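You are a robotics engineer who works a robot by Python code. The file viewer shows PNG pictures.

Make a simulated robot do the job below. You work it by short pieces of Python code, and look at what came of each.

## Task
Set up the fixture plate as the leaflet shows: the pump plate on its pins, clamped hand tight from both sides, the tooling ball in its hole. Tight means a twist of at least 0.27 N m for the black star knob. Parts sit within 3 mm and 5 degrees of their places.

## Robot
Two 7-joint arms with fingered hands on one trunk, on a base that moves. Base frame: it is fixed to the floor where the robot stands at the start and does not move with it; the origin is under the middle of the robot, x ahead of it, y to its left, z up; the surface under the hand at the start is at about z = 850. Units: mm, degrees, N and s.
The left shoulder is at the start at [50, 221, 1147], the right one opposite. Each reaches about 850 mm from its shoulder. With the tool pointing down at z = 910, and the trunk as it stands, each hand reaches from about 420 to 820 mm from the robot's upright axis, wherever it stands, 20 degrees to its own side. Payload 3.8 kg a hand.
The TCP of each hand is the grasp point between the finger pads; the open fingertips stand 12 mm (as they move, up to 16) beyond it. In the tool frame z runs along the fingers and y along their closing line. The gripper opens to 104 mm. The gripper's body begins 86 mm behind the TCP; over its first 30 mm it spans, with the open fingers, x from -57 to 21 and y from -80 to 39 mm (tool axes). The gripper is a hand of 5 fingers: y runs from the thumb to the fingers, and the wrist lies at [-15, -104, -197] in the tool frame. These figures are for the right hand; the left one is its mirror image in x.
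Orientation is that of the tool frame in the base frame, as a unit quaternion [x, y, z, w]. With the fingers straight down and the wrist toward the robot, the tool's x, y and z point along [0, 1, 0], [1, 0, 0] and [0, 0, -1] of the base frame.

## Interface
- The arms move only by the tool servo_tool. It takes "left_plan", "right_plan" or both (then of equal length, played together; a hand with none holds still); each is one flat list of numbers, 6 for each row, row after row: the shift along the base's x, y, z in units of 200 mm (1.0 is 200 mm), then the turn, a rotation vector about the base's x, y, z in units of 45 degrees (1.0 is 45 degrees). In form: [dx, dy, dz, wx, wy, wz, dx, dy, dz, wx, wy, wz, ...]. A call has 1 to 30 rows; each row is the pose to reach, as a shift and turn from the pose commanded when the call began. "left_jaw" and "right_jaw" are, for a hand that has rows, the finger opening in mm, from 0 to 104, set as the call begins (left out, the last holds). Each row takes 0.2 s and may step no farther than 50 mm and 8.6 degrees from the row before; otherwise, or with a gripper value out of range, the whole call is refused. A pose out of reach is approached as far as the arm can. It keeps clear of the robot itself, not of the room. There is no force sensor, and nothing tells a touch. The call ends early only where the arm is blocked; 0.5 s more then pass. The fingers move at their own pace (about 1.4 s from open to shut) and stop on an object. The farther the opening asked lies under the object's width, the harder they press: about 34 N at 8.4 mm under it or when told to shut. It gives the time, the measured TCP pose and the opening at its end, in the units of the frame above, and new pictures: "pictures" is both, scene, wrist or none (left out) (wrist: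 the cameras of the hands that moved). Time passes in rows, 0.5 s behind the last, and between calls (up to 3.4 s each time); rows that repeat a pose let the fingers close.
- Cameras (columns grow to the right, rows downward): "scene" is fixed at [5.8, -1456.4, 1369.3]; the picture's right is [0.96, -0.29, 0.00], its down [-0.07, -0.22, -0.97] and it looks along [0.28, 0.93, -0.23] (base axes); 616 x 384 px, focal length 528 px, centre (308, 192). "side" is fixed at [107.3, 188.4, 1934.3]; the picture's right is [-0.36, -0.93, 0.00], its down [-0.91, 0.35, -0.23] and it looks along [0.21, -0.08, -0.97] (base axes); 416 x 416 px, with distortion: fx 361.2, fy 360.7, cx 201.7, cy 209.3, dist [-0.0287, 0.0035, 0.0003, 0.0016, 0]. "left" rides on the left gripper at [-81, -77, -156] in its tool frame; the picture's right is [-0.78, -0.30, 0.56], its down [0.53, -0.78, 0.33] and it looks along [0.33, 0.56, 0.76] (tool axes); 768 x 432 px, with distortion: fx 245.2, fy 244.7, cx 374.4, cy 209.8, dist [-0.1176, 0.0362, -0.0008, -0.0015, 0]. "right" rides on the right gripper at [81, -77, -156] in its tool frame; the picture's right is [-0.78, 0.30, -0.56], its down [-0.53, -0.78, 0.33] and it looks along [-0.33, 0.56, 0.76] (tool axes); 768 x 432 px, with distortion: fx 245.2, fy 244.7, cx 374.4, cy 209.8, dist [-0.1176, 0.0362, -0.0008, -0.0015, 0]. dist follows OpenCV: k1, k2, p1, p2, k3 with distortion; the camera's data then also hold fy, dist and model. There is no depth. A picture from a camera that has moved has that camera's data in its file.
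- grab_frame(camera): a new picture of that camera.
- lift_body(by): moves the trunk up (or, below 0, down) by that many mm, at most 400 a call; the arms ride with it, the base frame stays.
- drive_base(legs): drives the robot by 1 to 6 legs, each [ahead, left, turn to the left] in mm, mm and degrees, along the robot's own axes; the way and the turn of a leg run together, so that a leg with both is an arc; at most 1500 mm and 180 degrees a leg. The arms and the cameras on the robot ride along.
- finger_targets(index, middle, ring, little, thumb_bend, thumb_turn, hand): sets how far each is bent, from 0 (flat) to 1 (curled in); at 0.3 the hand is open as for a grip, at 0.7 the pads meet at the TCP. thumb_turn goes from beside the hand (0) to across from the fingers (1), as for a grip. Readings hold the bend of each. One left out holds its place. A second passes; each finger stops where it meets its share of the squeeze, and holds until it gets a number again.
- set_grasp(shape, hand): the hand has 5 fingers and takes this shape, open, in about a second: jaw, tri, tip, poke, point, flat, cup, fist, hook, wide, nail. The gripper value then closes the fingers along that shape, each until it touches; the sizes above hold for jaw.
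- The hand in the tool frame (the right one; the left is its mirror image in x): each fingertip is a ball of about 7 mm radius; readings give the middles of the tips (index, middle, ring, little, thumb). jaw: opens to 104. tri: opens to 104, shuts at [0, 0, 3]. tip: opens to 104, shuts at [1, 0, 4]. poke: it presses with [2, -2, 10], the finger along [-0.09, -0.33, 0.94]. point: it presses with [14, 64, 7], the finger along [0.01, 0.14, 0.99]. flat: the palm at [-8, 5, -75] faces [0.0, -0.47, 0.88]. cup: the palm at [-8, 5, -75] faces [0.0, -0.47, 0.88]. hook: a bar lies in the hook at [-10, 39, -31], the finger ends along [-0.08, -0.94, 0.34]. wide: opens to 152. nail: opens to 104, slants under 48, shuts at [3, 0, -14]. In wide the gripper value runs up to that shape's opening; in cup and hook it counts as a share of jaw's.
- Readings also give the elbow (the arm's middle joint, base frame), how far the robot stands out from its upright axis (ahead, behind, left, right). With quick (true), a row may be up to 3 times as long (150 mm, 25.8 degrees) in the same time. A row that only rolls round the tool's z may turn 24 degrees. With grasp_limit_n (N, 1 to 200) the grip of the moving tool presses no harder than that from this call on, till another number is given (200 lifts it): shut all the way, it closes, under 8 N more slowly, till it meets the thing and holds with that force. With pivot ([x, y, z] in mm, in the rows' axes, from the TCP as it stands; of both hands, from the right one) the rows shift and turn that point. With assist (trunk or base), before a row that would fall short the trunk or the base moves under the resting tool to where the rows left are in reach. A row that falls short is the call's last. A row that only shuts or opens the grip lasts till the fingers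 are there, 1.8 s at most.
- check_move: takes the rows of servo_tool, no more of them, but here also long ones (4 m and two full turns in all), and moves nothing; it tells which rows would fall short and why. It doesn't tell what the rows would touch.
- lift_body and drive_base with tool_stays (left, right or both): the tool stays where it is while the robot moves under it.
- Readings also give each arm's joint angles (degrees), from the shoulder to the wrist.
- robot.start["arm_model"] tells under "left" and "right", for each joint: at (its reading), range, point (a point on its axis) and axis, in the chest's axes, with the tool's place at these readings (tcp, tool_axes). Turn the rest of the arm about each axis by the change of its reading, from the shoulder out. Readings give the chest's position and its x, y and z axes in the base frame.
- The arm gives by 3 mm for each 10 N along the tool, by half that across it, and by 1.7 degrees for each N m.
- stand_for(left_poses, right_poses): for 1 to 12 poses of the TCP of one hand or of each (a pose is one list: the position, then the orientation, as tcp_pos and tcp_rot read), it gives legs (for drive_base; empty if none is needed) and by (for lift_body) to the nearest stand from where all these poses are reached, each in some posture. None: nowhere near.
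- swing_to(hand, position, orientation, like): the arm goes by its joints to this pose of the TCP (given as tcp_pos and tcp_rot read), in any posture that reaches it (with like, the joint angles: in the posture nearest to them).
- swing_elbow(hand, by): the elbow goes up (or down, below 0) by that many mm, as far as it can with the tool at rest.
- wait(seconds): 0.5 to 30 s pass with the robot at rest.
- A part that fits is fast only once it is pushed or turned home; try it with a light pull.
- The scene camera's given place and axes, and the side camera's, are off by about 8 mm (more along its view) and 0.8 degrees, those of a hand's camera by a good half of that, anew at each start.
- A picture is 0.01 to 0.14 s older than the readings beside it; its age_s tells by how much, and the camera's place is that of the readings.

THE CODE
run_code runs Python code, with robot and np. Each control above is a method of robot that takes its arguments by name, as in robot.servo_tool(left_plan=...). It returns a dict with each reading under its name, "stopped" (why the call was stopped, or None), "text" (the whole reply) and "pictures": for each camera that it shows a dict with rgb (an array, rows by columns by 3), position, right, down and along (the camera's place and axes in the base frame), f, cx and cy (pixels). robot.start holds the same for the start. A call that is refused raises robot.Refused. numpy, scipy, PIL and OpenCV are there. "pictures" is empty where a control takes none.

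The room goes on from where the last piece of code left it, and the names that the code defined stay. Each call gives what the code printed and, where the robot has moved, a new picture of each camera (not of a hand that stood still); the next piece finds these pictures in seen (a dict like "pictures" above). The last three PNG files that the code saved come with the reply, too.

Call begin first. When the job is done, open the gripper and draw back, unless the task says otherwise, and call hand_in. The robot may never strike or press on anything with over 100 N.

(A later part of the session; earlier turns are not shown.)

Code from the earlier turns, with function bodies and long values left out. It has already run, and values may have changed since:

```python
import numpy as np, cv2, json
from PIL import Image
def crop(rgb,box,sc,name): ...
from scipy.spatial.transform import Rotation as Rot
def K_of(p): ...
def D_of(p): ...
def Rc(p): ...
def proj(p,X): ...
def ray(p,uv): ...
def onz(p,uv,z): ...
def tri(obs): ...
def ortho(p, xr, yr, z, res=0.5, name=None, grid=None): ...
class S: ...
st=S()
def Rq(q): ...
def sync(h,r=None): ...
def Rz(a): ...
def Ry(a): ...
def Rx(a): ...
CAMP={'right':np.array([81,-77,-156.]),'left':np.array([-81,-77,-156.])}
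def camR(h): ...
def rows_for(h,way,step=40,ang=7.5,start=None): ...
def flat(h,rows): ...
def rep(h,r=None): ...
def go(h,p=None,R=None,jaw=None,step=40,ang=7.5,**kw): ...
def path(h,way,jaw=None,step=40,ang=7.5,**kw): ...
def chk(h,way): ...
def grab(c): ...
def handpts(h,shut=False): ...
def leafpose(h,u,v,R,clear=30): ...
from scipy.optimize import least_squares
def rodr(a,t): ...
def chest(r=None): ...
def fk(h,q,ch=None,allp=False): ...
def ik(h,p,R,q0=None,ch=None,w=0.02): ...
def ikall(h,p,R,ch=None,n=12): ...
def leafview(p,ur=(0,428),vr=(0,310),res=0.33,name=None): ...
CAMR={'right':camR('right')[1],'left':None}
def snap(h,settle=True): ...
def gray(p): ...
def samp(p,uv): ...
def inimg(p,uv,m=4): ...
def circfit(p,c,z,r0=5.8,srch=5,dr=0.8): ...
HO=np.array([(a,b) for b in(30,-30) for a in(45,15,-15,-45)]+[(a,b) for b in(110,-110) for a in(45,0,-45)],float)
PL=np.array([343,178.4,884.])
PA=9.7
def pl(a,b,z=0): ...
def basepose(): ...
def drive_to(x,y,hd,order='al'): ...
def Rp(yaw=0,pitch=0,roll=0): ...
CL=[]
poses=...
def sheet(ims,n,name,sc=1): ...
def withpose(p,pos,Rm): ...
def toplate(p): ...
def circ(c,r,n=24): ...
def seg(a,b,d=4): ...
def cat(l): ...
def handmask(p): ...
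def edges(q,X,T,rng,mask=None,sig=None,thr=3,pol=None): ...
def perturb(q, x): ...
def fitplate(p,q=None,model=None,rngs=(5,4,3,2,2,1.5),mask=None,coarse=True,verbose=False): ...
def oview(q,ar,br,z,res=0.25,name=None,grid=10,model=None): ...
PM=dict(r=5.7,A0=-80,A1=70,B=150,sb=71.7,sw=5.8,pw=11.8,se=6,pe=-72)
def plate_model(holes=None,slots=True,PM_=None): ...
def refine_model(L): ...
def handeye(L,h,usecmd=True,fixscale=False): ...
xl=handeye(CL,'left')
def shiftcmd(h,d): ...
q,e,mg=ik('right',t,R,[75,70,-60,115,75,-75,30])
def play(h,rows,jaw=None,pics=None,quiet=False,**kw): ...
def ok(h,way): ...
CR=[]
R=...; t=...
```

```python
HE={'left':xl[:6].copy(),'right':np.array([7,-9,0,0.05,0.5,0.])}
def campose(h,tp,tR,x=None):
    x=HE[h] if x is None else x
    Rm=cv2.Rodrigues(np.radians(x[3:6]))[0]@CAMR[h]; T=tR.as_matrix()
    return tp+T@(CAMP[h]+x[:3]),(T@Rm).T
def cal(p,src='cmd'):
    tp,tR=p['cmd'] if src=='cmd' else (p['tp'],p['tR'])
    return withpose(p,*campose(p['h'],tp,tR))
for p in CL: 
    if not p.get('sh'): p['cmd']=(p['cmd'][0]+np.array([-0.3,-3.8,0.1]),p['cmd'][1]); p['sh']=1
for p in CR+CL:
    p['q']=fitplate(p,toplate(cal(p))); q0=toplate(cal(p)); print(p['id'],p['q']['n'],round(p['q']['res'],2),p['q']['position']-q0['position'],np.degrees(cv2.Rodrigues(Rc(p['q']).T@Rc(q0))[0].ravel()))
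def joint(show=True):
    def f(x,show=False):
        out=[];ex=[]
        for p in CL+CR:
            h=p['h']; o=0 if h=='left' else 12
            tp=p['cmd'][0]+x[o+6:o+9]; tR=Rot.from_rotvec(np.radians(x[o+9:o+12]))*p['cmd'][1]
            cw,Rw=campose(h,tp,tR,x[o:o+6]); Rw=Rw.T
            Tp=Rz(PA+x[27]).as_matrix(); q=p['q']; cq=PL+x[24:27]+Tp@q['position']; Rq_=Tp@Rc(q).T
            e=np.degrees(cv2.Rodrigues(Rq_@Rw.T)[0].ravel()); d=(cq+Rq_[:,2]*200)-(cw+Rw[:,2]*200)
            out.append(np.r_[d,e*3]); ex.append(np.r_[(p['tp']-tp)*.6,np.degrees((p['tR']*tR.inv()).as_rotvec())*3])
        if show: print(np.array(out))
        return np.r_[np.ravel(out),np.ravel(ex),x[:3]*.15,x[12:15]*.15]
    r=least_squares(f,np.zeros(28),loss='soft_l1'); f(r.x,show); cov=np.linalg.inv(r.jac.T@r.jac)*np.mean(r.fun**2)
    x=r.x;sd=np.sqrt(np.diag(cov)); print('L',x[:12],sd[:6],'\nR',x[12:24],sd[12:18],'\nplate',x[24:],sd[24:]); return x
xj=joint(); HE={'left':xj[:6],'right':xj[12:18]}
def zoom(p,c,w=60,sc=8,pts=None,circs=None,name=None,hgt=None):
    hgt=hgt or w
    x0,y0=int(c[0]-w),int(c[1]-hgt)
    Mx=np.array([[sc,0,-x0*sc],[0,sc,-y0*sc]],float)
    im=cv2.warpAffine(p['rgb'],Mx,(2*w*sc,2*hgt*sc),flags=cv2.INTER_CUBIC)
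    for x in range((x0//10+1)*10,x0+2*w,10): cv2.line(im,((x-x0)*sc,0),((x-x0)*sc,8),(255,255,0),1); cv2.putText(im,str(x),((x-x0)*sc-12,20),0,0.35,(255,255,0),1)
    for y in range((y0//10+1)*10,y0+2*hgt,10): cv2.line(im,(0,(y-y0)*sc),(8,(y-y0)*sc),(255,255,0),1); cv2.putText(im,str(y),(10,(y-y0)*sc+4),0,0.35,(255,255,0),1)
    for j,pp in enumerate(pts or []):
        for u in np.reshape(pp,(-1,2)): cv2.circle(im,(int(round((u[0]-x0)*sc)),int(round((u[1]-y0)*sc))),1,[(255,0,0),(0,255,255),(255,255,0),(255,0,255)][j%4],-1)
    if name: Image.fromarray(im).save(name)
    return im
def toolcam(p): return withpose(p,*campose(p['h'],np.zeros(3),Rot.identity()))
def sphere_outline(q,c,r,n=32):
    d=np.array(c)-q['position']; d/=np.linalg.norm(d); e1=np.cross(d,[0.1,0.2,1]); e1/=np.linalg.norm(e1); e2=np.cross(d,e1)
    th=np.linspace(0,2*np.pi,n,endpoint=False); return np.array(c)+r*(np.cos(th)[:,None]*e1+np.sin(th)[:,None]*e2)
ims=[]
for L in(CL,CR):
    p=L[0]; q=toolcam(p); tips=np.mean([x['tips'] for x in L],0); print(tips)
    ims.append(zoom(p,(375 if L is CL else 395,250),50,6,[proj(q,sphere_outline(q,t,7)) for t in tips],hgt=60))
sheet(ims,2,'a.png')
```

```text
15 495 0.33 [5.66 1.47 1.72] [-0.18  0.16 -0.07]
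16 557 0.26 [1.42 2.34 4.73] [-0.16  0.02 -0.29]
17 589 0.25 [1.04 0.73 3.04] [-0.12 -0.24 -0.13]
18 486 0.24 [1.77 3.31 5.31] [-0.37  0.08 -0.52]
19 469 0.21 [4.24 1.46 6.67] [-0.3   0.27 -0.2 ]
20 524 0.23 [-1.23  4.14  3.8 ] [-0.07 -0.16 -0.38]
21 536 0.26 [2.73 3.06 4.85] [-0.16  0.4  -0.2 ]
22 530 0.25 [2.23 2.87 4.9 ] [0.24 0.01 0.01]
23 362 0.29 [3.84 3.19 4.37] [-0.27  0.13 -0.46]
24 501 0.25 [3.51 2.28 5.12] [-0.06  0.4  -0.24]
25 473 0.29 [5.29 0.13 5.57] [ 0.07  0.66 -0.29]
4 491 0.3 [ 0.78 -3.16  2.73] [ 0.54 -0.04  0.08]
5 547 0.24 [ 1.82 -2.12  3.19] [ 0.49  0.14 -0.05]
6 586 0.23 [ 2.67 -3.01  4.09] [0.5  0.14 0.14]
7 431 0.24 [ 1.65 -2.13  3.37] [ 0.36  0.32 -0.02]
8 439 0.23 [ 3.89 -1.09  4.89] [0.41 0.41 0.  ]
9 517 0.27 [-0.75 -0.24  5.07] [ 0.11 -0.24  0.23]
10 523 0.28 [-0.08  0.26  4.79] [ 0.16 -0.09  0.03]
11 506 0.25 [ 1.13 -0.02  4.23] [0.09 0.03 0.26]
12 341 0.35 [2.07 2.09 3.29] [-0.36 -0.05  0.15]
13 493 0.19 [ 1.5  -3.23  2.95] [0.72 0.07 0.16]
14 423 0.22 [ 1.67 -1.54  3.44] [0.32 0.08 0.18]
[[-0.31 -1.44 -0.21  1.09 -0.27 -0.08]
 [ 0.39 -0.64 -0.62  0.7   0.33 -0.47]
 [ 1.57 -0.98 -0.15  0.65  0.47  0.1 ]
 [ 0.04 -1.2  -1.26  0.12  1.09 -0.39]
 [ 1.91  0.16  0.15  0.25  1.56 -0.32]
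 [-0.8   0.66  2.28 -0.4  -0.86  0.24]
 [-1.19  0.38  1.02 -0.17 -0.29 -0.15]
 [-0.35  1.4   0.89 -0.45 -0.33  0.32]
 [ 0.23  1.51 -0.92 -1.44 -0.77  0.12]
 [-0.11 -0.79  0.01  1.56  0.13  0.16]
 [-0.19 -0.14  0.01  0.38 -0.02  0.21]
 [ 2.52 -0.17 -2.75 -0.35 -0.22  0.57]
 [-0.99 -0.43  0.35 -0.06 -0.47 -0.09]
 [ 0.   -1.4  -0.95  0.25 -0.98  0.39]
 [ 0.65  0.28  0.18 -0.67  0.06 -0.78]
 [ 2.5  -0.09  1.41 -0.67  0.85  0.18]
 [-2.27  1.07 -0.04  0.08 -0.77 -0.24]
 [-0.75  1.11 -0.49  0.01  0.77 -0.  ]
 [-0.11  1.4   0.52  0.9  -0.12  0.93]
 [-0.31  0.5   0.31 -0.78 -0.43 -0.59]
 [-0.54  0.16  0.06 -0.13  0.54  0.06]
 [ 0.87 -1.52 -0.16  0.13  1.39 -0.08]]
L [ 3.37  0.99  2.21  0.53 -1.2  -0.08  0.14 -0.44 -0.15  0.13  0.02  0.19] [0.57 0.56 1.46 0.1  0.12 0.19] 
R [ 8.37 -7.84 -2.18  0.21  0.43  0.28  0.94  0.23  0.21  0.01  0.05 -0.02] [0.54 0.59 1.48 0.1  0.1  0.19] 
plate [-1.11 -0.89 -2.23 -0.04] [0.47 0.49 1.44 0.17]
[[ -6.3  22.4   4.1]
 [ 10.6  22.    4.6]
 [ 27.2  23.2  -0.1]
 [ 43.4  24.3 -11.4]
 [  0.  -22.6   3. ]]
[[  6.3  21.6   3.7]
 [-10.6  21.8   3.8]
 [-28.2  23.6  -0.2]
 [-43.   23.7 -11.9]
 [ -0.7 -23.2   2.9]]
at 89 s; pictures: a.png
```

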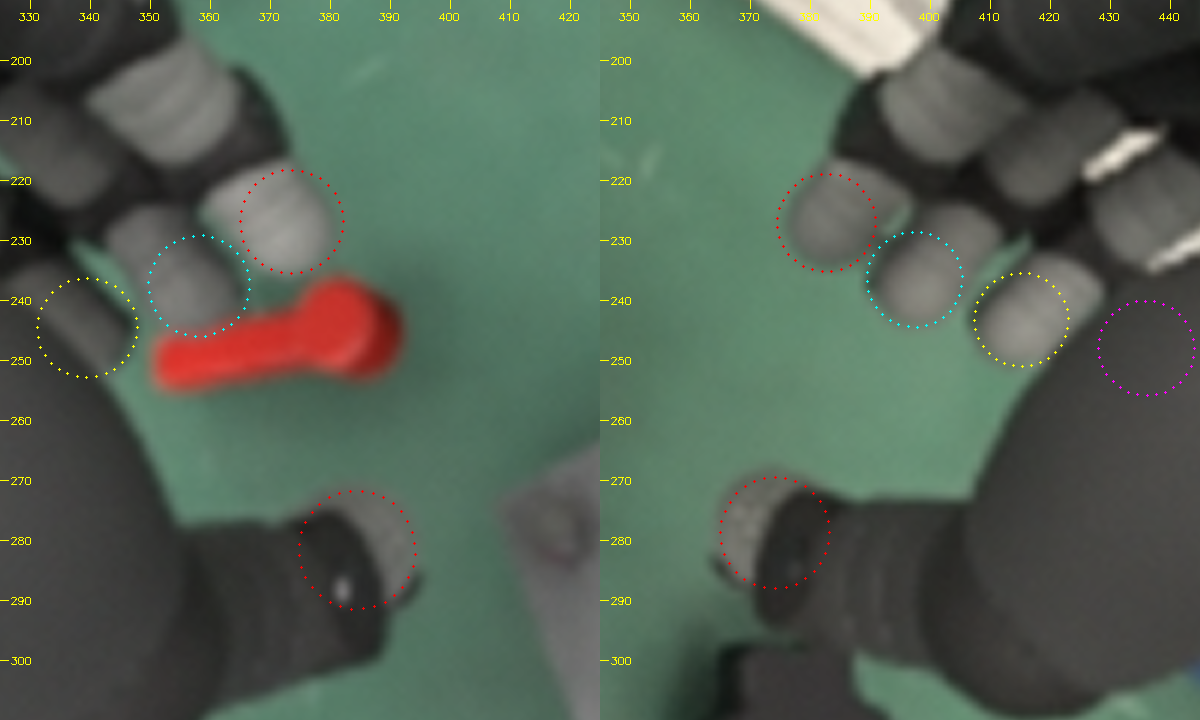

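```python
PL=PL+xj[24:27]; PA=PA+xj[27]
for h,o in(('left',0),('right',12)):
    st.cmd[h]=(st.cmd[h][0]+xj[o+6:o+9],Rot.from_rotvec(np.radians(xj[o+9:o+12]))*st.cmd[h][1])
def ipl(P): return Rz(-PA).apply(np.asarray(P)-PL)
def pc(p): return toplate(cal(p))
path('right',[(pl(0,30,140),Rp(0)),(pl(20,-330,170),Rp(10))])
B=[]
for abz,o in [((200,260,90),(0,0,0)),((250,170,80),(-35,0,0)),((250,70,80),(-10,-10,0)),((230,60,80),(-70,0,0))]:
    t=pl(*abz);R=Rp(*o)
    if not ok('left',[(t,R)]): continue
    go('left',t,R); B.append(snap('left'))
sheet([p['rgb'] for p in B],2,'a.png',1)
sheet([oview(pc(p),(220,420),(-130,230),-32,0.5,grid=20) for p in B],2,'b.png')
```

```text
right t=92 pos [ 416.  -144.4 1053.2] err [-1.   0.1  1.4] rot err [-0.1  0.1 -0.1] open 29.3 stopped None
left t=94 pos [492.4 466.9 972.5] err [-3.  -0.5  0.7] rot err [-0.   0.2  0.2] open 30.3 stopped None
left t=96 pos [558.7 388.7 962.3] err [-1.1  1.7  0.5] rot err [-0.2  0.1  0.2] open 30.3 stopped None
left t=98 pos [576.5 289.  964.4] err [-0.1  0.5  2.6] rot err [-0.3  0.  -0.1] open 30.3 stopped None
left t=101 pos [558.1 276.5 962.9] err [-0.5  1.3  1.1] rot err [-0.2 -0.3  2.3] open 30.3 stopped None
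at 102 s; pictures: scene, right, left, side, a.png, b.png
```

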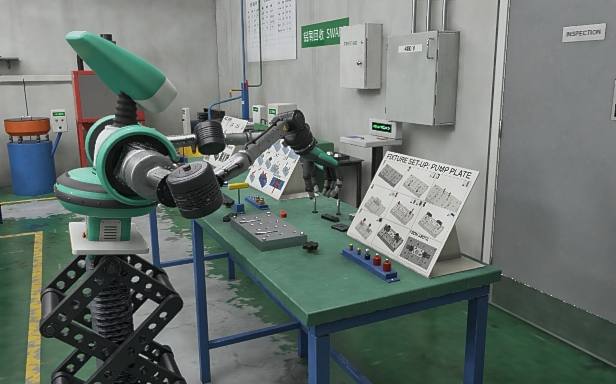

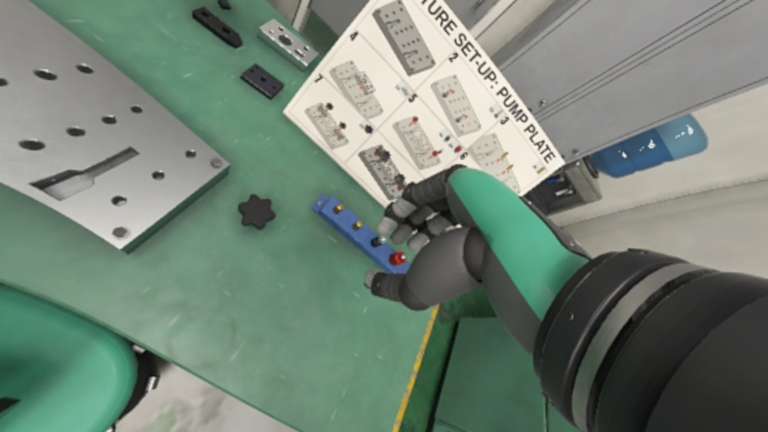

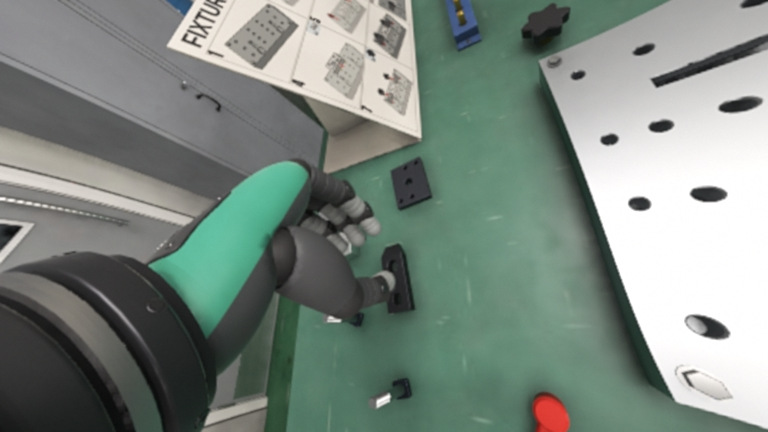

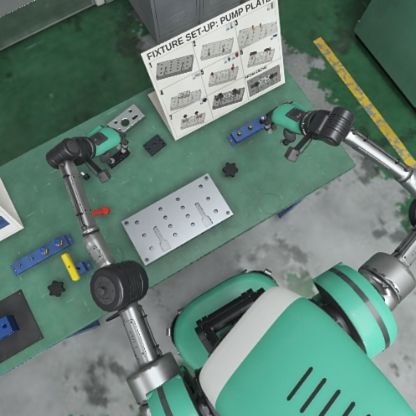

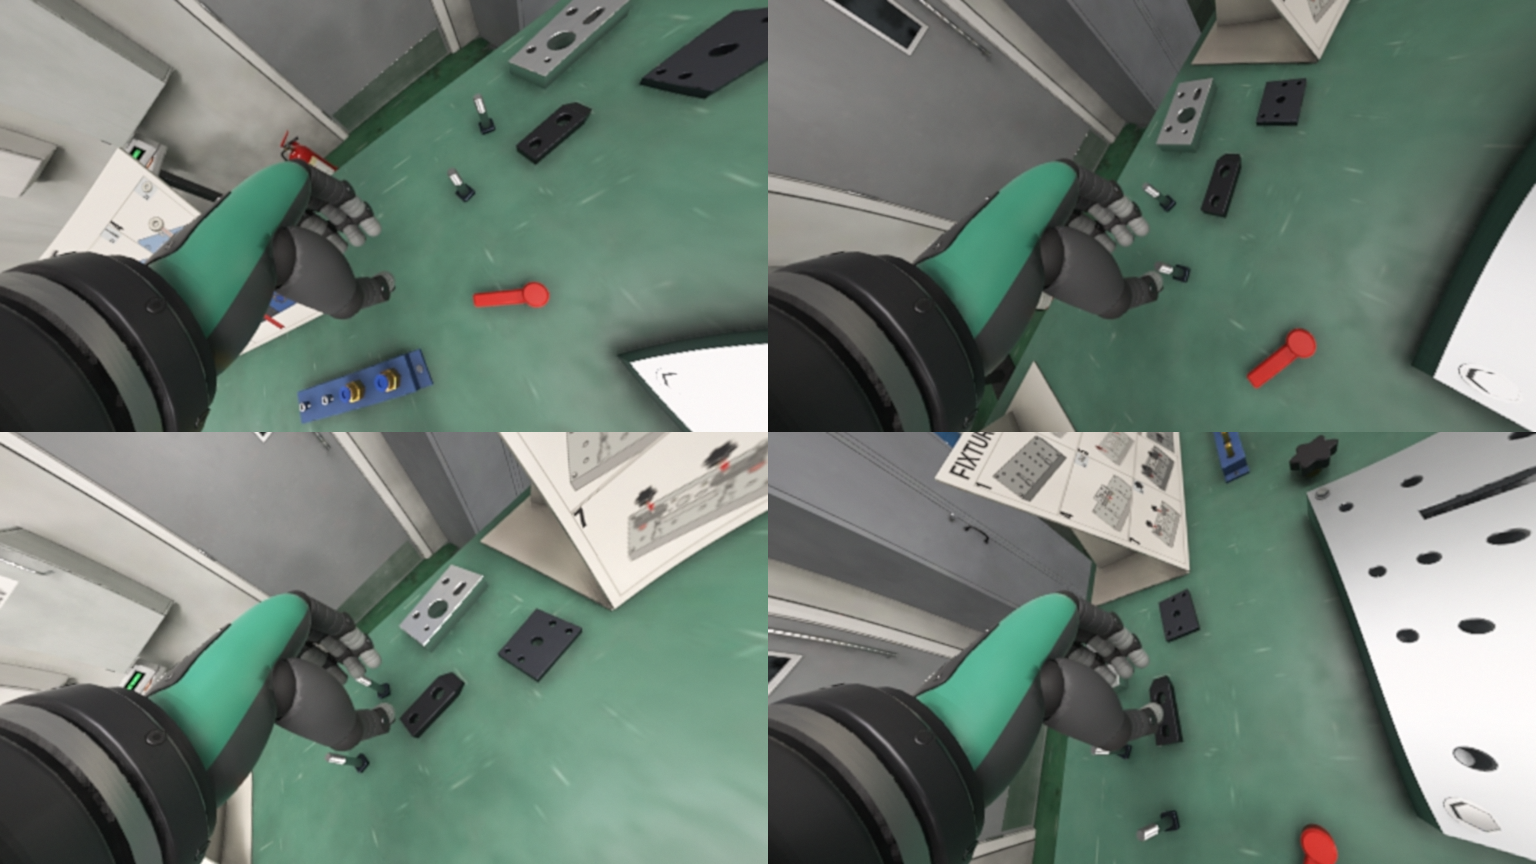

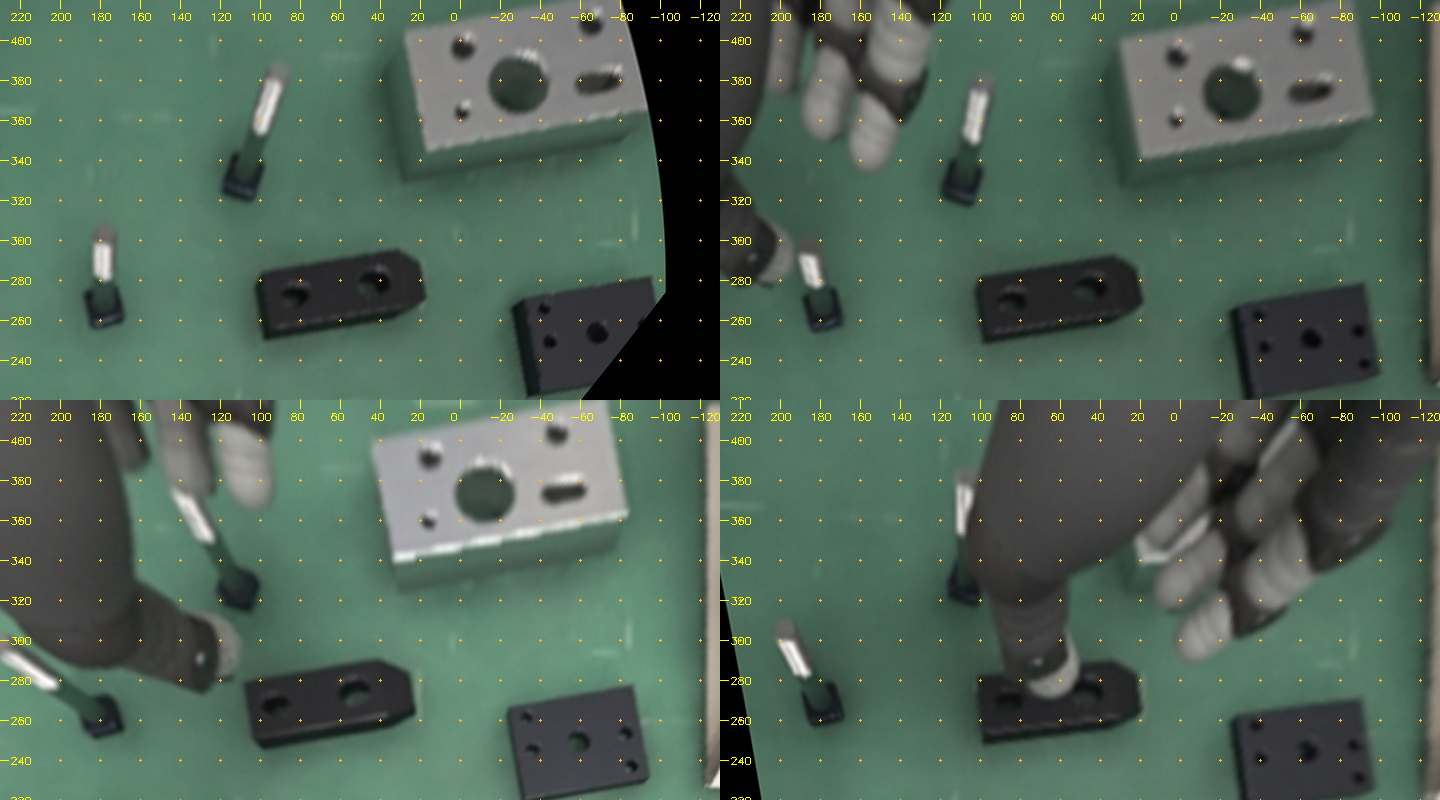

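```python
def pc(p,src='cmd'): return toplate(cal(p,src))
B[3]['cmd']=(B[3]['tp'],B[3]['tR'])
ims=[]
for c in([265,179,0],[327,109,0]):
    for p in B:
        q=pc(p); ims.append(zoom(q,proj(q,c),30,6))
sheet(ims,4,'a.png')
```

```text
at 102 s; pictures: a.png
```

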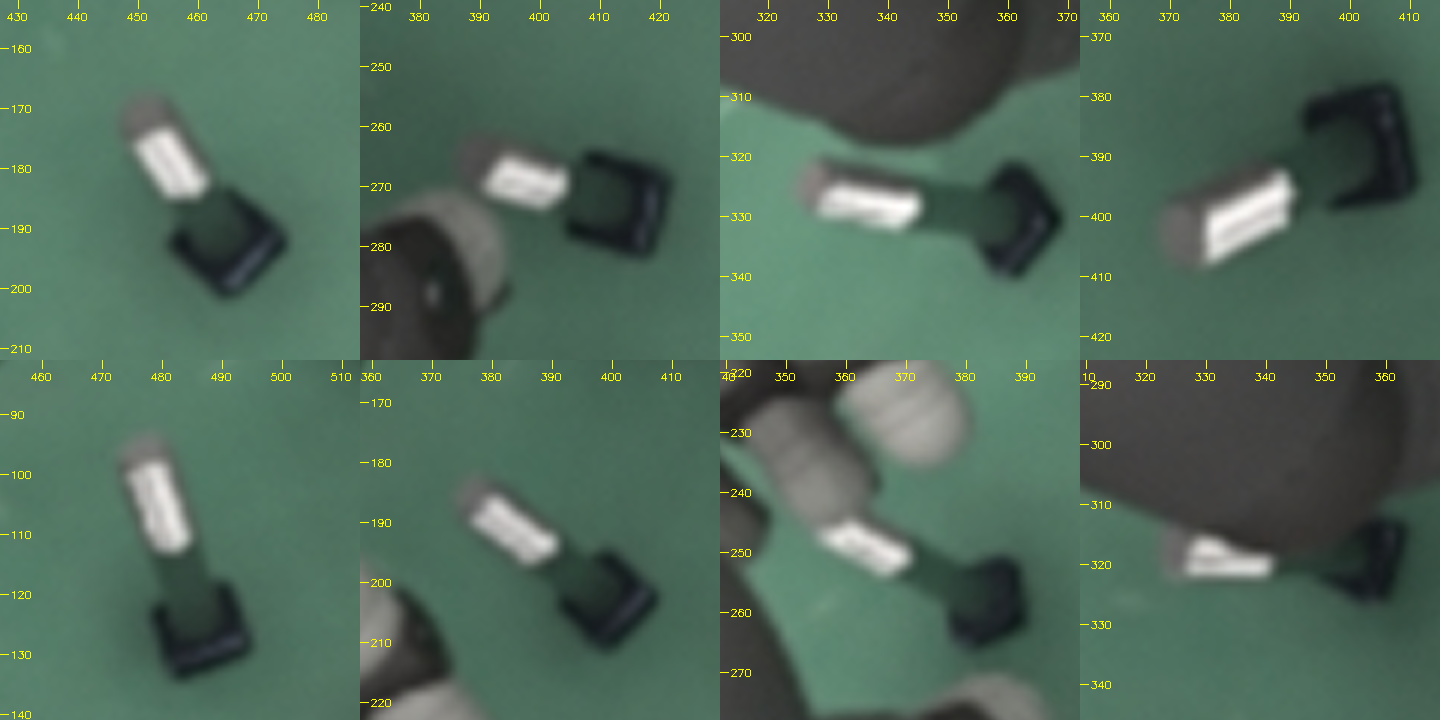

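```python
Q=[pc(p) for p in B]
print(tri(list(zip(Q,[(451.3,171.5),(391,265.5),(327.3,324.5),(372.5,402.5)]))))
print(tri([(Q[0],(477,96.5)),(Q[1],(376,185.5)),(Q[3],(325,318))]))
def box_pts(c,hw,z0,z1,yaw,d=1.5):
    hw=np.broadcast_to(hw,2); cs=[np.array([c[0],c[1],0])+Rz(yaw).apply([sx*hw[0],sy*hw[1],0]) for sx,sy in((1,1),(1,-1),(-1,-1),(-1,1))]; l=[]
    for i in range(4):
        a,b=cs[i],cs[(i+1)%4]
        for z in(z0,z1): l.append(seg(a+[0,0,z],b+[0,0,z],d))
        l.append(seg(a+[0,0,z0],a+[0,0,z1],d))
    return cat(l)[0]
def cyl_sil(q,p0,p1,r,d=1.5):
    p0=np.array(p0,float);p1=np.array(p1,float); ax=(p1-p0)/np.linalg.norm(p1-p0); v=(p0+p1)/2-q['position']; n=np.cross(ax,v); n/=np.linalg.norm(n)
    return cat([seg(p0+n*r,p1+n*r,d),seg(p0-n*r,p1-n*r,d)])
def circ3(c,ax,r,n=20):
    ax=np.array(ax,float)/np.linalg.norm(ax); e1=np.cross(ax,[0.3,0.9,0.1]); e1/=np.linalg.norm(e1); e2=np.cross(ax,e1); th=np.linspace(0,2*np.pi,n,endpoint=False)[:,None]
    return np.array(c)+r*(np.cos(th)*e1+np.sin(th)*e2),-np.sin(th)*e1+np.cos(th)*e2
def cyl_pts(q,p0,p1,r,d=1.5):
    ax=np.array(p1,float)-np.array(p0,float)
    return np.vstack([cyl_sil(q,p0,p1,r,d)[0],circ3(p0,ax,r)[0],circ3(p1,ax,r)[0]])
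ims=[]
for c,yaw in(([264.8,178.7],10),([329,109],-14)):
    for q in Q:
        ims.append(zoom(q,proj(q,c+[0]),30,6,[proj(q,box_pts(c,8,-32,-27,yaw)),proj(q,cyl_pts(q,c+[7],c+[31],4.8))]))
sheet(ims,4,'a.png')
```

```text
(array([262.12, 178.24,  26.58]), [array([1.5, 1.5]), array([-0.7,  0.8]), array([-1.1, -1.3]), array([-0., -1.])])
(array([325.5 , 110.76,  28.2 ]), [array([0.5, 0.5]), array([0.3, 0.6]), array([-1.2, -0.3])])
at 102 s; pictures: a.png
```

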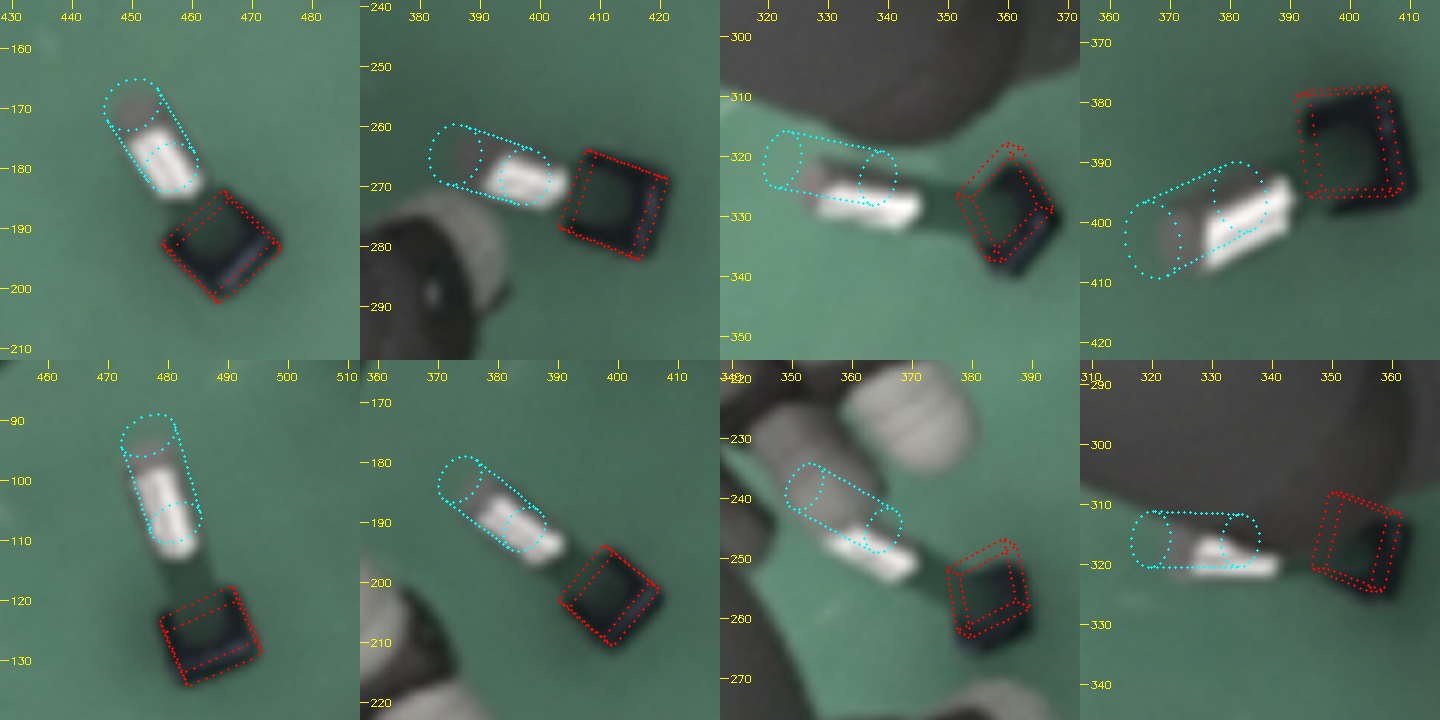

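```python
path('left',[(pl(180,60,110),Rp(-30)),(pl(30,60,90),Rp(0))])
t=pl(70,-130,60);R=Rp(70,0,25)
if ok('right',[(pl(40,-200,120),Rp(40)),(t,R)]): path('right',[(pl(40,-200,120),Rp(40)),(t,R)])
ims=[]
for sh in('tri','tip','jaw'):
    st.last=robot.set_grasp(shape=sh,hand='left'); print(sh,st.last['left_fingertips'],st.last['left_bend'])
    for j in(30,10):
        go('left',None,None,jaw=j,quiet=True); p=snap('right'); print(j,st.last['left_opening'],st.last['left_fingertips'],st.last['left_bend'])
        q=pc(p); ims.append(zoom(q,proj(q,[30,60,120]),75,3))
sheet(ims,3,'a.png')
```

```text
left t=104 pos [364.6 243.1 974.1] err [3.2 1.4 2.3] rot err [ 0.2 -0.5  2.4] open 30.3 stopped None
right t=107 pos [433.2  59.3 943.5] err [ 0.5 -1.8  1.7] rot err [ 0.4 -0.  -0.3] open 29.3 stopped None
tri [[-9.6, 58.5, 3.0], [8.8, 58.7, 4.5], [25.2, -6.6, -52.0], [36.6, -7.9, -56.8], [0.1, -58.5, 2.1]] [0.3, 0.31, 0.93, 0.93, 0.34, 0.98]
30 28.6 [[-9.2, 22.3, 4.9], [8.5, 21.8, 4.3], [24.8, -7.2, -55.8], [36.4, -7.9, -62.7], [-0.5, -22.3, 2.5]] [0.58, 0.59, 0.95, 0.96, 0.59, 1.0]
10 10.1 [[-8.6, 11.8, 4.3], [8.8, 11.7, 3.7], [24.8, -7.2, -55.8], [36.4, -7.9, -62.7], [0.1, -13.0, 3.1]] [0.66, 0.66, 0.95, 0.96, 0.66, 1.0]
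tip [[-1.0, 58.4, 3.4], [8.3, -5.2, -43.5], [24.8, -7.2, -55.8], [36.4, -7.9, -62.7], [0.4, -59.0, 2.1]] [0.31, 0.91, 0.95, 0.96, 0.31, 0.97]
30 29.9 [[0.1, 22.5, 3.5], [9.2, -3.0, -46.6], [24.8, -7.2, -55.8], [36.4, -7.9, -62.7], [0.5, -23.3, 3.4]] [0.58, 0.93, 0.95, 0.96, 0.59, 1.0]
10 9.6 [[-1.1, 10.8, 3.9], [9.2, -3.0, -46.6], [24.8, -7.2, -55.8], [36.4, -7.9, -62.7], [0.6, -12.5, 2.7]] [0.65, 0.93, 0.95, 0.96, 0.66, 1.0]
jaw [[-4.7, 57.4, 2.4], [11.6, 52.7, 4.8], [27.9, 51.5, 1.4], [42.2, 48.6, -14.4], [-0.2, -58.7, 1.9]] [0.31, 0.35, 0.36, 0.4, 0.34, 0.98]
30 31.0 [[-6.3, 21.3, 4.3], [10.8, 22.5, 3.9], [26.9, 22.6, -0.5], [42.8, 24.3, -12.0], [-0.5, -23.1, 3.5]] [0.59, 0.58, 0.58, 0.58, 0.58, 1.0]
10 9.0 [[-5.5, 12.1, 3.8], [11.2, 12.8, 3.8], [26.9, 11.8, 0.2], [42.4, 15.0, -11.9], [-0.1, -12.9, 2.5]] [0.66, 0.66, 0.66, 0.66, 0.66, 1.0]
at 122 s; pictures: scene, right, left, side, a.png
```

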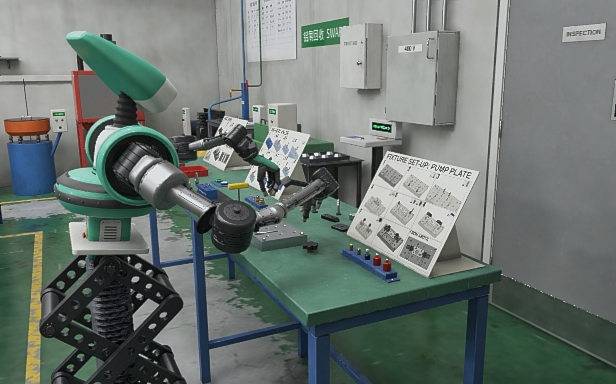

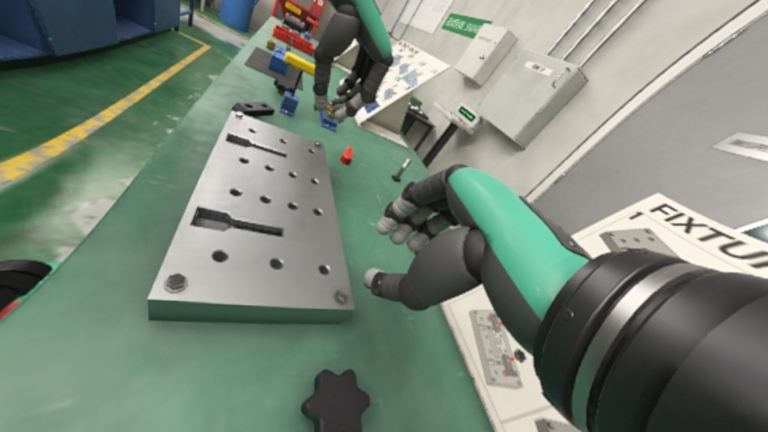

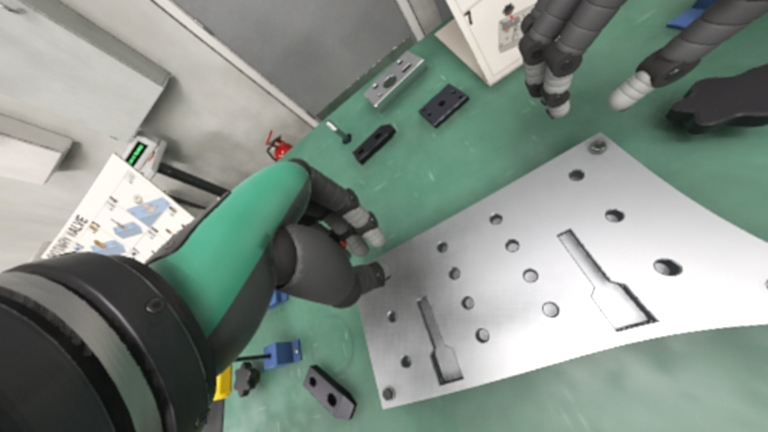

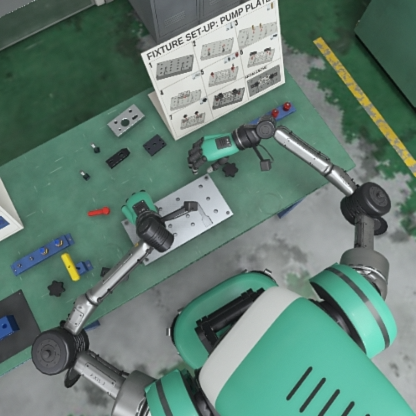

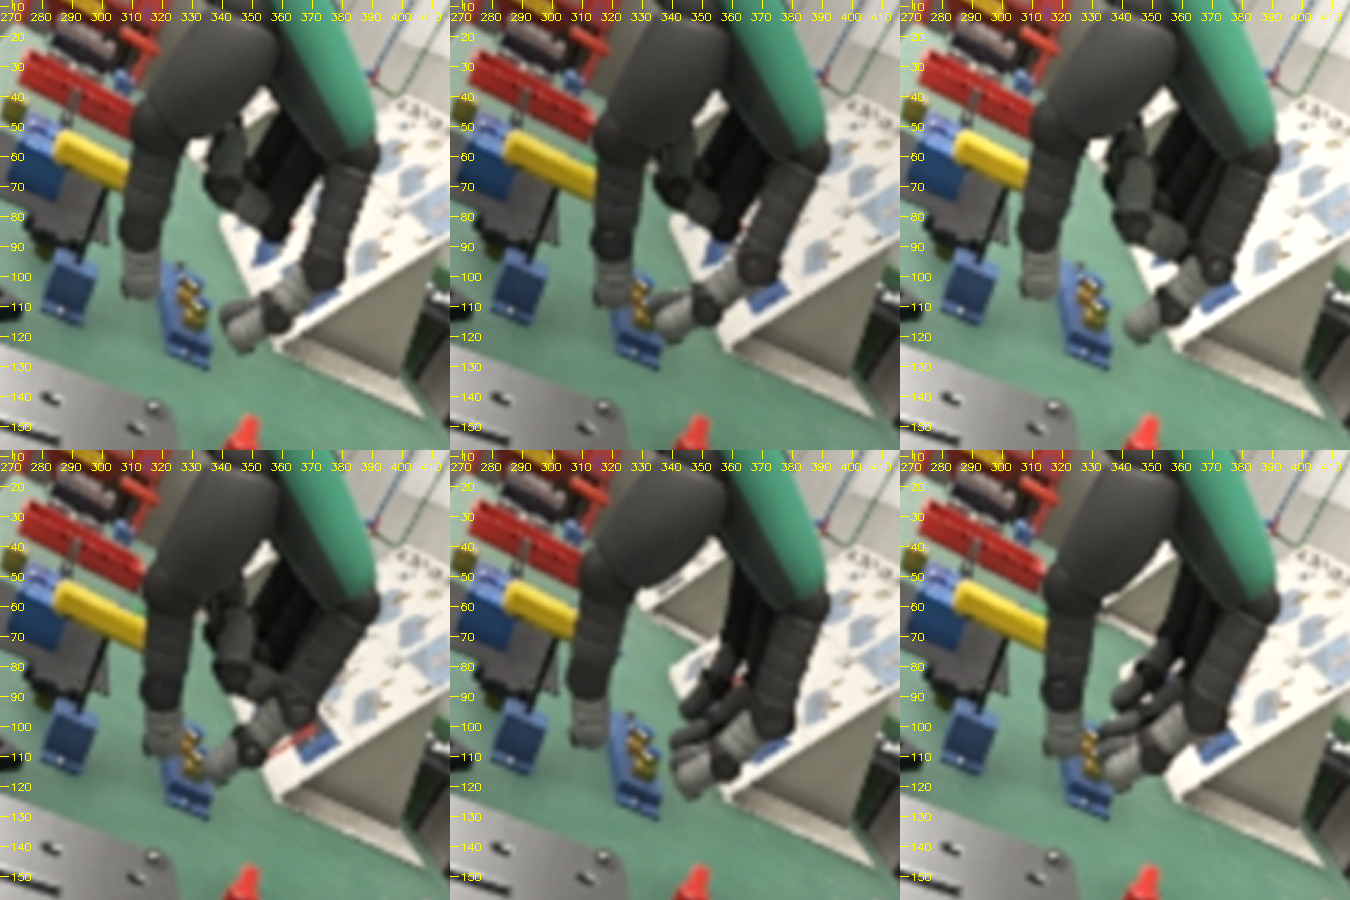

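```python
ims=[]
for p,b in((CL[1],-71.6),(CL[9],-71.6),(CR[9],71.6),(CL[4],-71.6),(CL[5],71.6),(CL[5],-71.6)):
    q=p['q']; print(q['position'])
    im=oview(q,(-80,20),(b-25,b+50),0,0.2,grid=10); ims.append(im)
sheet(ims,3,'a.png')
# depth scan: strongest edge for the floor line of the pocket wall and the hole floor rim
for p in CL+CR:
    q=p['q']; out=[]
    for b in(71.6,-71.6):
        sg=np.sign(b-q['position'][1])
        if abs(b-q['position'][1])<60: continue
        ds=np.arange(5,25,.5); v=[]
        for d in ds:
            X,_=seg([-68,b+sg*11.9,-d],[-55,b+sg*11.9,-d],1); 
            v.append(np.abs(samp(q,proj(q,X+[0,.5,0]))-samp(q,proj(q,X-[0,.5,0]))).mean())
        if inimg(q,proj(q,X)).all() and handmask(p)[tuple(proj(q,X[0]).astype(int)[::-1])]==0: out.append((b,ds[np.argmax(v)],round(max(v))))
    print(p['id'],out)
```

```text
[-70.8   46.53 225.36]
[-75.68  -4.02 205.13]
[-82.49  10.28 211.12]
[-79.74  43.69 277.07]
[-111.45   24.91  196.4 ]
[-111.45   24.91  196.4 ]
4 []
5 [(-71.6, np.float64(14.0), 44)]
6 [(-71.6, np.float64(12.5), 48)]
7 [(-71.6, np.float64(13.5), 40)]
8 [(-71.6, np.float64(13.0), 38)]
9 [(-71.6, np.float64(14.5), 28)]
10 [(-71.6, np.float64(14.0), 33)]
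11 []
12 []
13 [(71.6, np.float64(13.5), 28), (-71.6, np.float64(13.5), 72)]
14 [(71.6, np.float64(14.5), 8)]
15 []
16 [(71.6, np.float64(14.5), 42)]
17 [(71.6, np.float64(14.5), 44)]
18 [(71.6, np.float64(13.5), 32)]
19 [(71.6, np.float64(13.5), 26)]
20 [(71.6, np.float64(14.5), 31)]
21 [(71.6, np.float64(14.0), 27)]
22 [(71.6, np.float64(14.0), 63)]
23 []
24 [(71.6, np.float64(15.0), 78), (-71.6, np.float64(13.5), 39)]
25 [(-71.6, np.float64(14.0), 21)]
at 122 s; pictures: a.png
```

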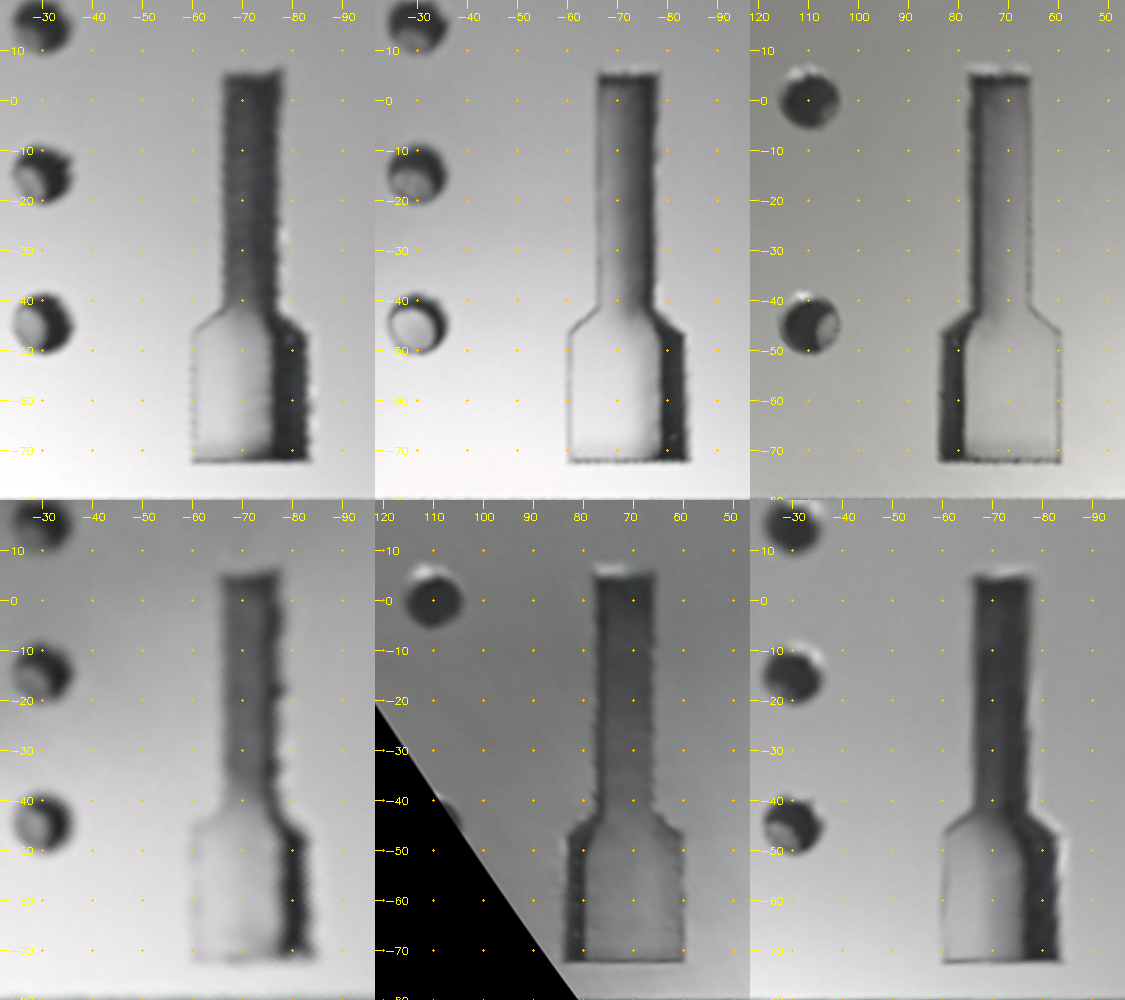

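```python
def camtcp(p,h):
    R=Rot.from_matrix(Rc(p).T@CAMR[h].T); return np.array(p['position'])-R.apply(CAMP[h]),R
def resync(h,n=6,amp=2,dirn=(0,0,1)):
    p0,R=st.cmd[h]; E=[]
    for i in range(n):
        c=p0+np.array(dirn)*amp*((i+1)%2); a={h+'_plan':flat(h,[(c,R)]*2)}
        r=robot.servo_tool(**a,pictures='wrist'); st.last=r; st.cmd[h]=(c,R)
        for tp,tR in((np.array(r[h+'_tcp_pos']),Rq(r[h+'_tcp_rot'])),camtcp(r['pictures'][h],h)):
            E.append(np.r_[tp-c,np.degrees((tR*R.inv()).as_rotvec())])
    m=np.mean(E,0); st.cmd[h]=(st.cmd[h][0]+m[:3],Rot.from_rotvec(np.radians(m[3:]))*R); print('resync',h,m,'sd',np.std(E,0))
path('right',[(pl(40,-200,130),Rp(40)),(pl(-40,-330,170),Rp(10))])
st.last=robot.set_grasp(shape='tri',hand='left')
go('left',pl(110,200,110),Rp(0),jaw=36)
t=pl(-378,0); drive_to(t[0],t[1],basepose()[2],'a')
resync('left')
print(ipl(st.cmd['left'][0]))
```

```text
right t=124 pos [ 354.4 -157.1 1051.1] err [-3.4 -2.6 -0.7] rot err [ 0.2  0.  -0. ] open 29.3 stopped None
left t=127 pos [418.2 396.6 990.9] err [ 1.4  3.5 -0.9] rot err [ 0.2 -0.1  2.1] open 35.3 stopped None
left t=128 pos [501.9 410.7 992.1] err [2.7 1.6 0.3] rot err [ 0.4 -0.3  2.1] open 36.1 stopped None
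right t=128 pos [ 439.8 -143.2 1053.6] err [-0.4 -4.7  1.8] rot err [ 0.1 -0.1  0.1] open 29.3 stopped None
base [-35.4 116.8   9.2] None
resync left [ 3.23  2.07 -0.19  0.15 -0.21  2.23] sd [0.79 0.81 0.72 0.06 0.05 0.04]
[197.44 203.45 109.81]
at 131 s; pictures: scene, right, left, side
```

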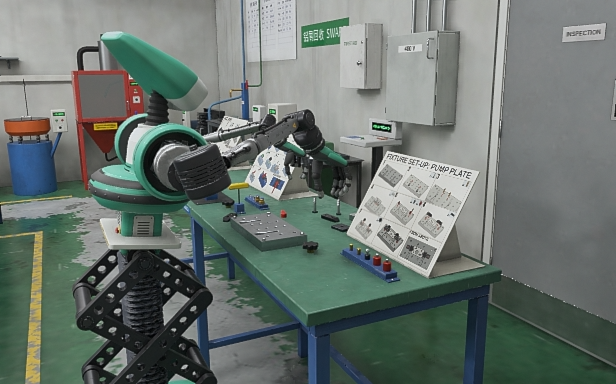

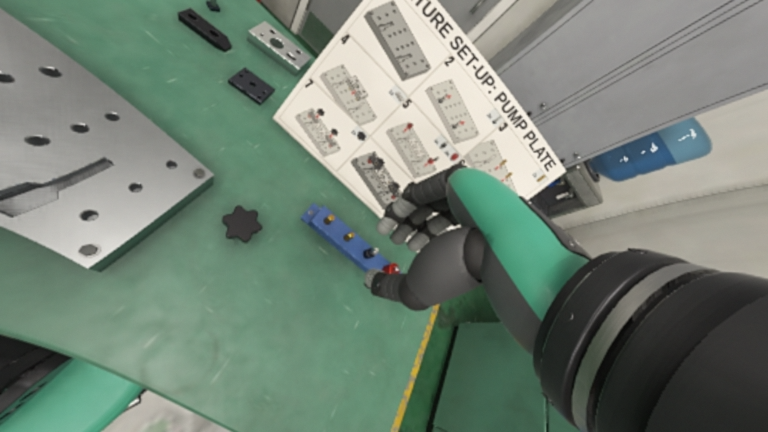

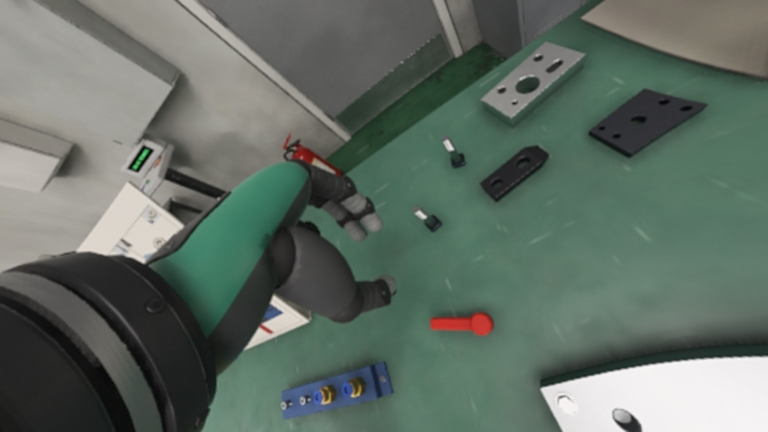

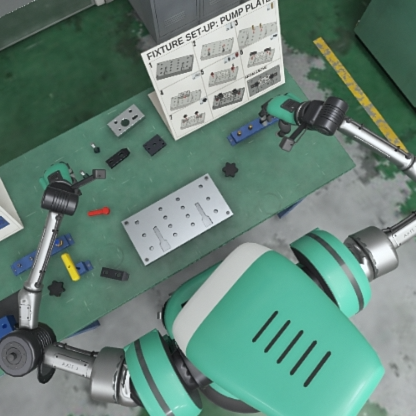

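```python
def hull_segs(q,verts,d=1.5,margin=1.0,n=None):
    uv=proj(q,verts).astype(np.float32); idx=cv2.convexHull(uv,returnPoints=False).ravel()
    out=[]
    for i,j in zip(idx,np.roll(idx,-1)):
        L=np.linalg.norm(uv[i]-uv[j])
        if L<1.0: continue
        k=max(1,int(L/1.2)); 
        for t in (np.arange(k)+.5)/k:
            if L>5 and min(t,1-t)*L<margin: continue
            out.append((i,j,t))
    return np.array(out)
def fit_hull(Qs,vf,x0,rngs=(4,3,2,1.5),masks=None,prior=None,pol=None,keep=None,thr=3):
    # vf(x) -> list of vertex arrays (convex bodies); fits their outlines
    x=np.array(x0,float); x00=x.copy(); prior=np.zeros(len(x)) if prior is None else np.array(prior,float)
    for rg in rngs:
        D=[]
        for qi,q in enumerate(Qs):
            for bi,vs in enumerate(vf(x)):
                H=hull_segs(q,vs); i=H[:,0].astype(int);j=H[:,1].astype(int);t=H[:,2:3]
                X=vs[i]*(1-t)+vs[j]*t; T=vs[j]-vs[i]; T/=np.linalg.norm(T,axis=1)[:,None]
                m,n,w=edges(q,X,T,rg,masks[qi] if masks else None,pol=(pol[bi] if isinstance(pol,list) else pol),thr=thr)
                if keep: w=w*keep(q,bi,X,x)
                D.append((q,bi,i,j,t,m,n,w))
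        def f(x):
            Vs=vf(x); return np.concatenate([((proj(q,Vs[bi][i]*(1-t)+Vs[bi][j]*t)-m)*n).sum(1)*np.sqrt(w) for q,bi,i,j,t,m,n,w in D]+[(x-x00)*prior])
        r=least_squares(f,x,loss='soft_l1' if rg>2 else 'cauchy',f_scale=0.4); x=r.x
    rr=r.fun[:-len(x)]; return x,np.median(np.abs(rr[rr!=0]))
def hull_pts(q,vs):
    H=hull_segs(q,vs,margin=0); i=H[:,0].astype(int);j=H[:,1].astype(int);t=H[:,2:3]; return proj(q,vs[i]*(1-t)+vs[j]*t)
def boxv(hw,z0,z1):
    hw=np.broadcast_to(hw,2); return np.array([[sx*hw[0],sy*hw[1],z] for sx in(1,-1) for sy in(1,-1) for z in(z0,z1)],float)
def cylv(r,z0,z1,n=24): return np.vstack([circ([0,0,z0],r,n)[0],circ([0,0,z1],r,n)[0]])
def bolt_v(x,R=None):  # x: a,b,z(foot),yaw,tilt_a,tilt_b
    Rm=Ry(x[4])*Rx(-x[5])*Rz(x[3]) if len(x)>4 else Rz(x[3])
    return [np.array(x[:3])+Rm.apply(v) for v in(boxv(8,0,5),cylv(4.8,36,60))]
def show(Qs,vs,c,w=35,sc=6,name='a.png',n=4):
    ims=[zoom(q,proj(q,c),w,sc,[hull_pts(q,v) for v in vs]) for q in Qs]
    if name: sheet(ims,min(n,len(ims)),name)
    return ims
Q=[]
for abz,yaw in(((262,215,55),10),((260,178.5,50),10)):
    go('left',pl(*abz),Rp(yaw)); Q.append(pc(snap('left')))
for q in Q:
    x,res=fit_hull([q],lambda x:bolt_v([x[0],x[1],-32,x[2]])[:1],[263,178.5,10],pol=1); print(x,res)
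show(Q,bolt_v([x[0],x[1],-32,x[2]]),[x[0],x[1],5],45,7)
```

```text
left t=133 pos [566.3 434.  934.8] err [ 2.2  0.6 -2. ] rot err [-0.1 -0.1 -0.1] open 36.2 stopped None
left t=134 pos [570.6 397.1 928. ] err [ 2.3  0.  -3.8] rot err [ 0.  -0.2  0.1] open 36.2 stopped None
[263.23 180.23   6.51] 0.4151144559333915
[259.85 180.08  14.23] 0.13505305816618296
at 134 s; pictures: scene, left, side, a.png
```

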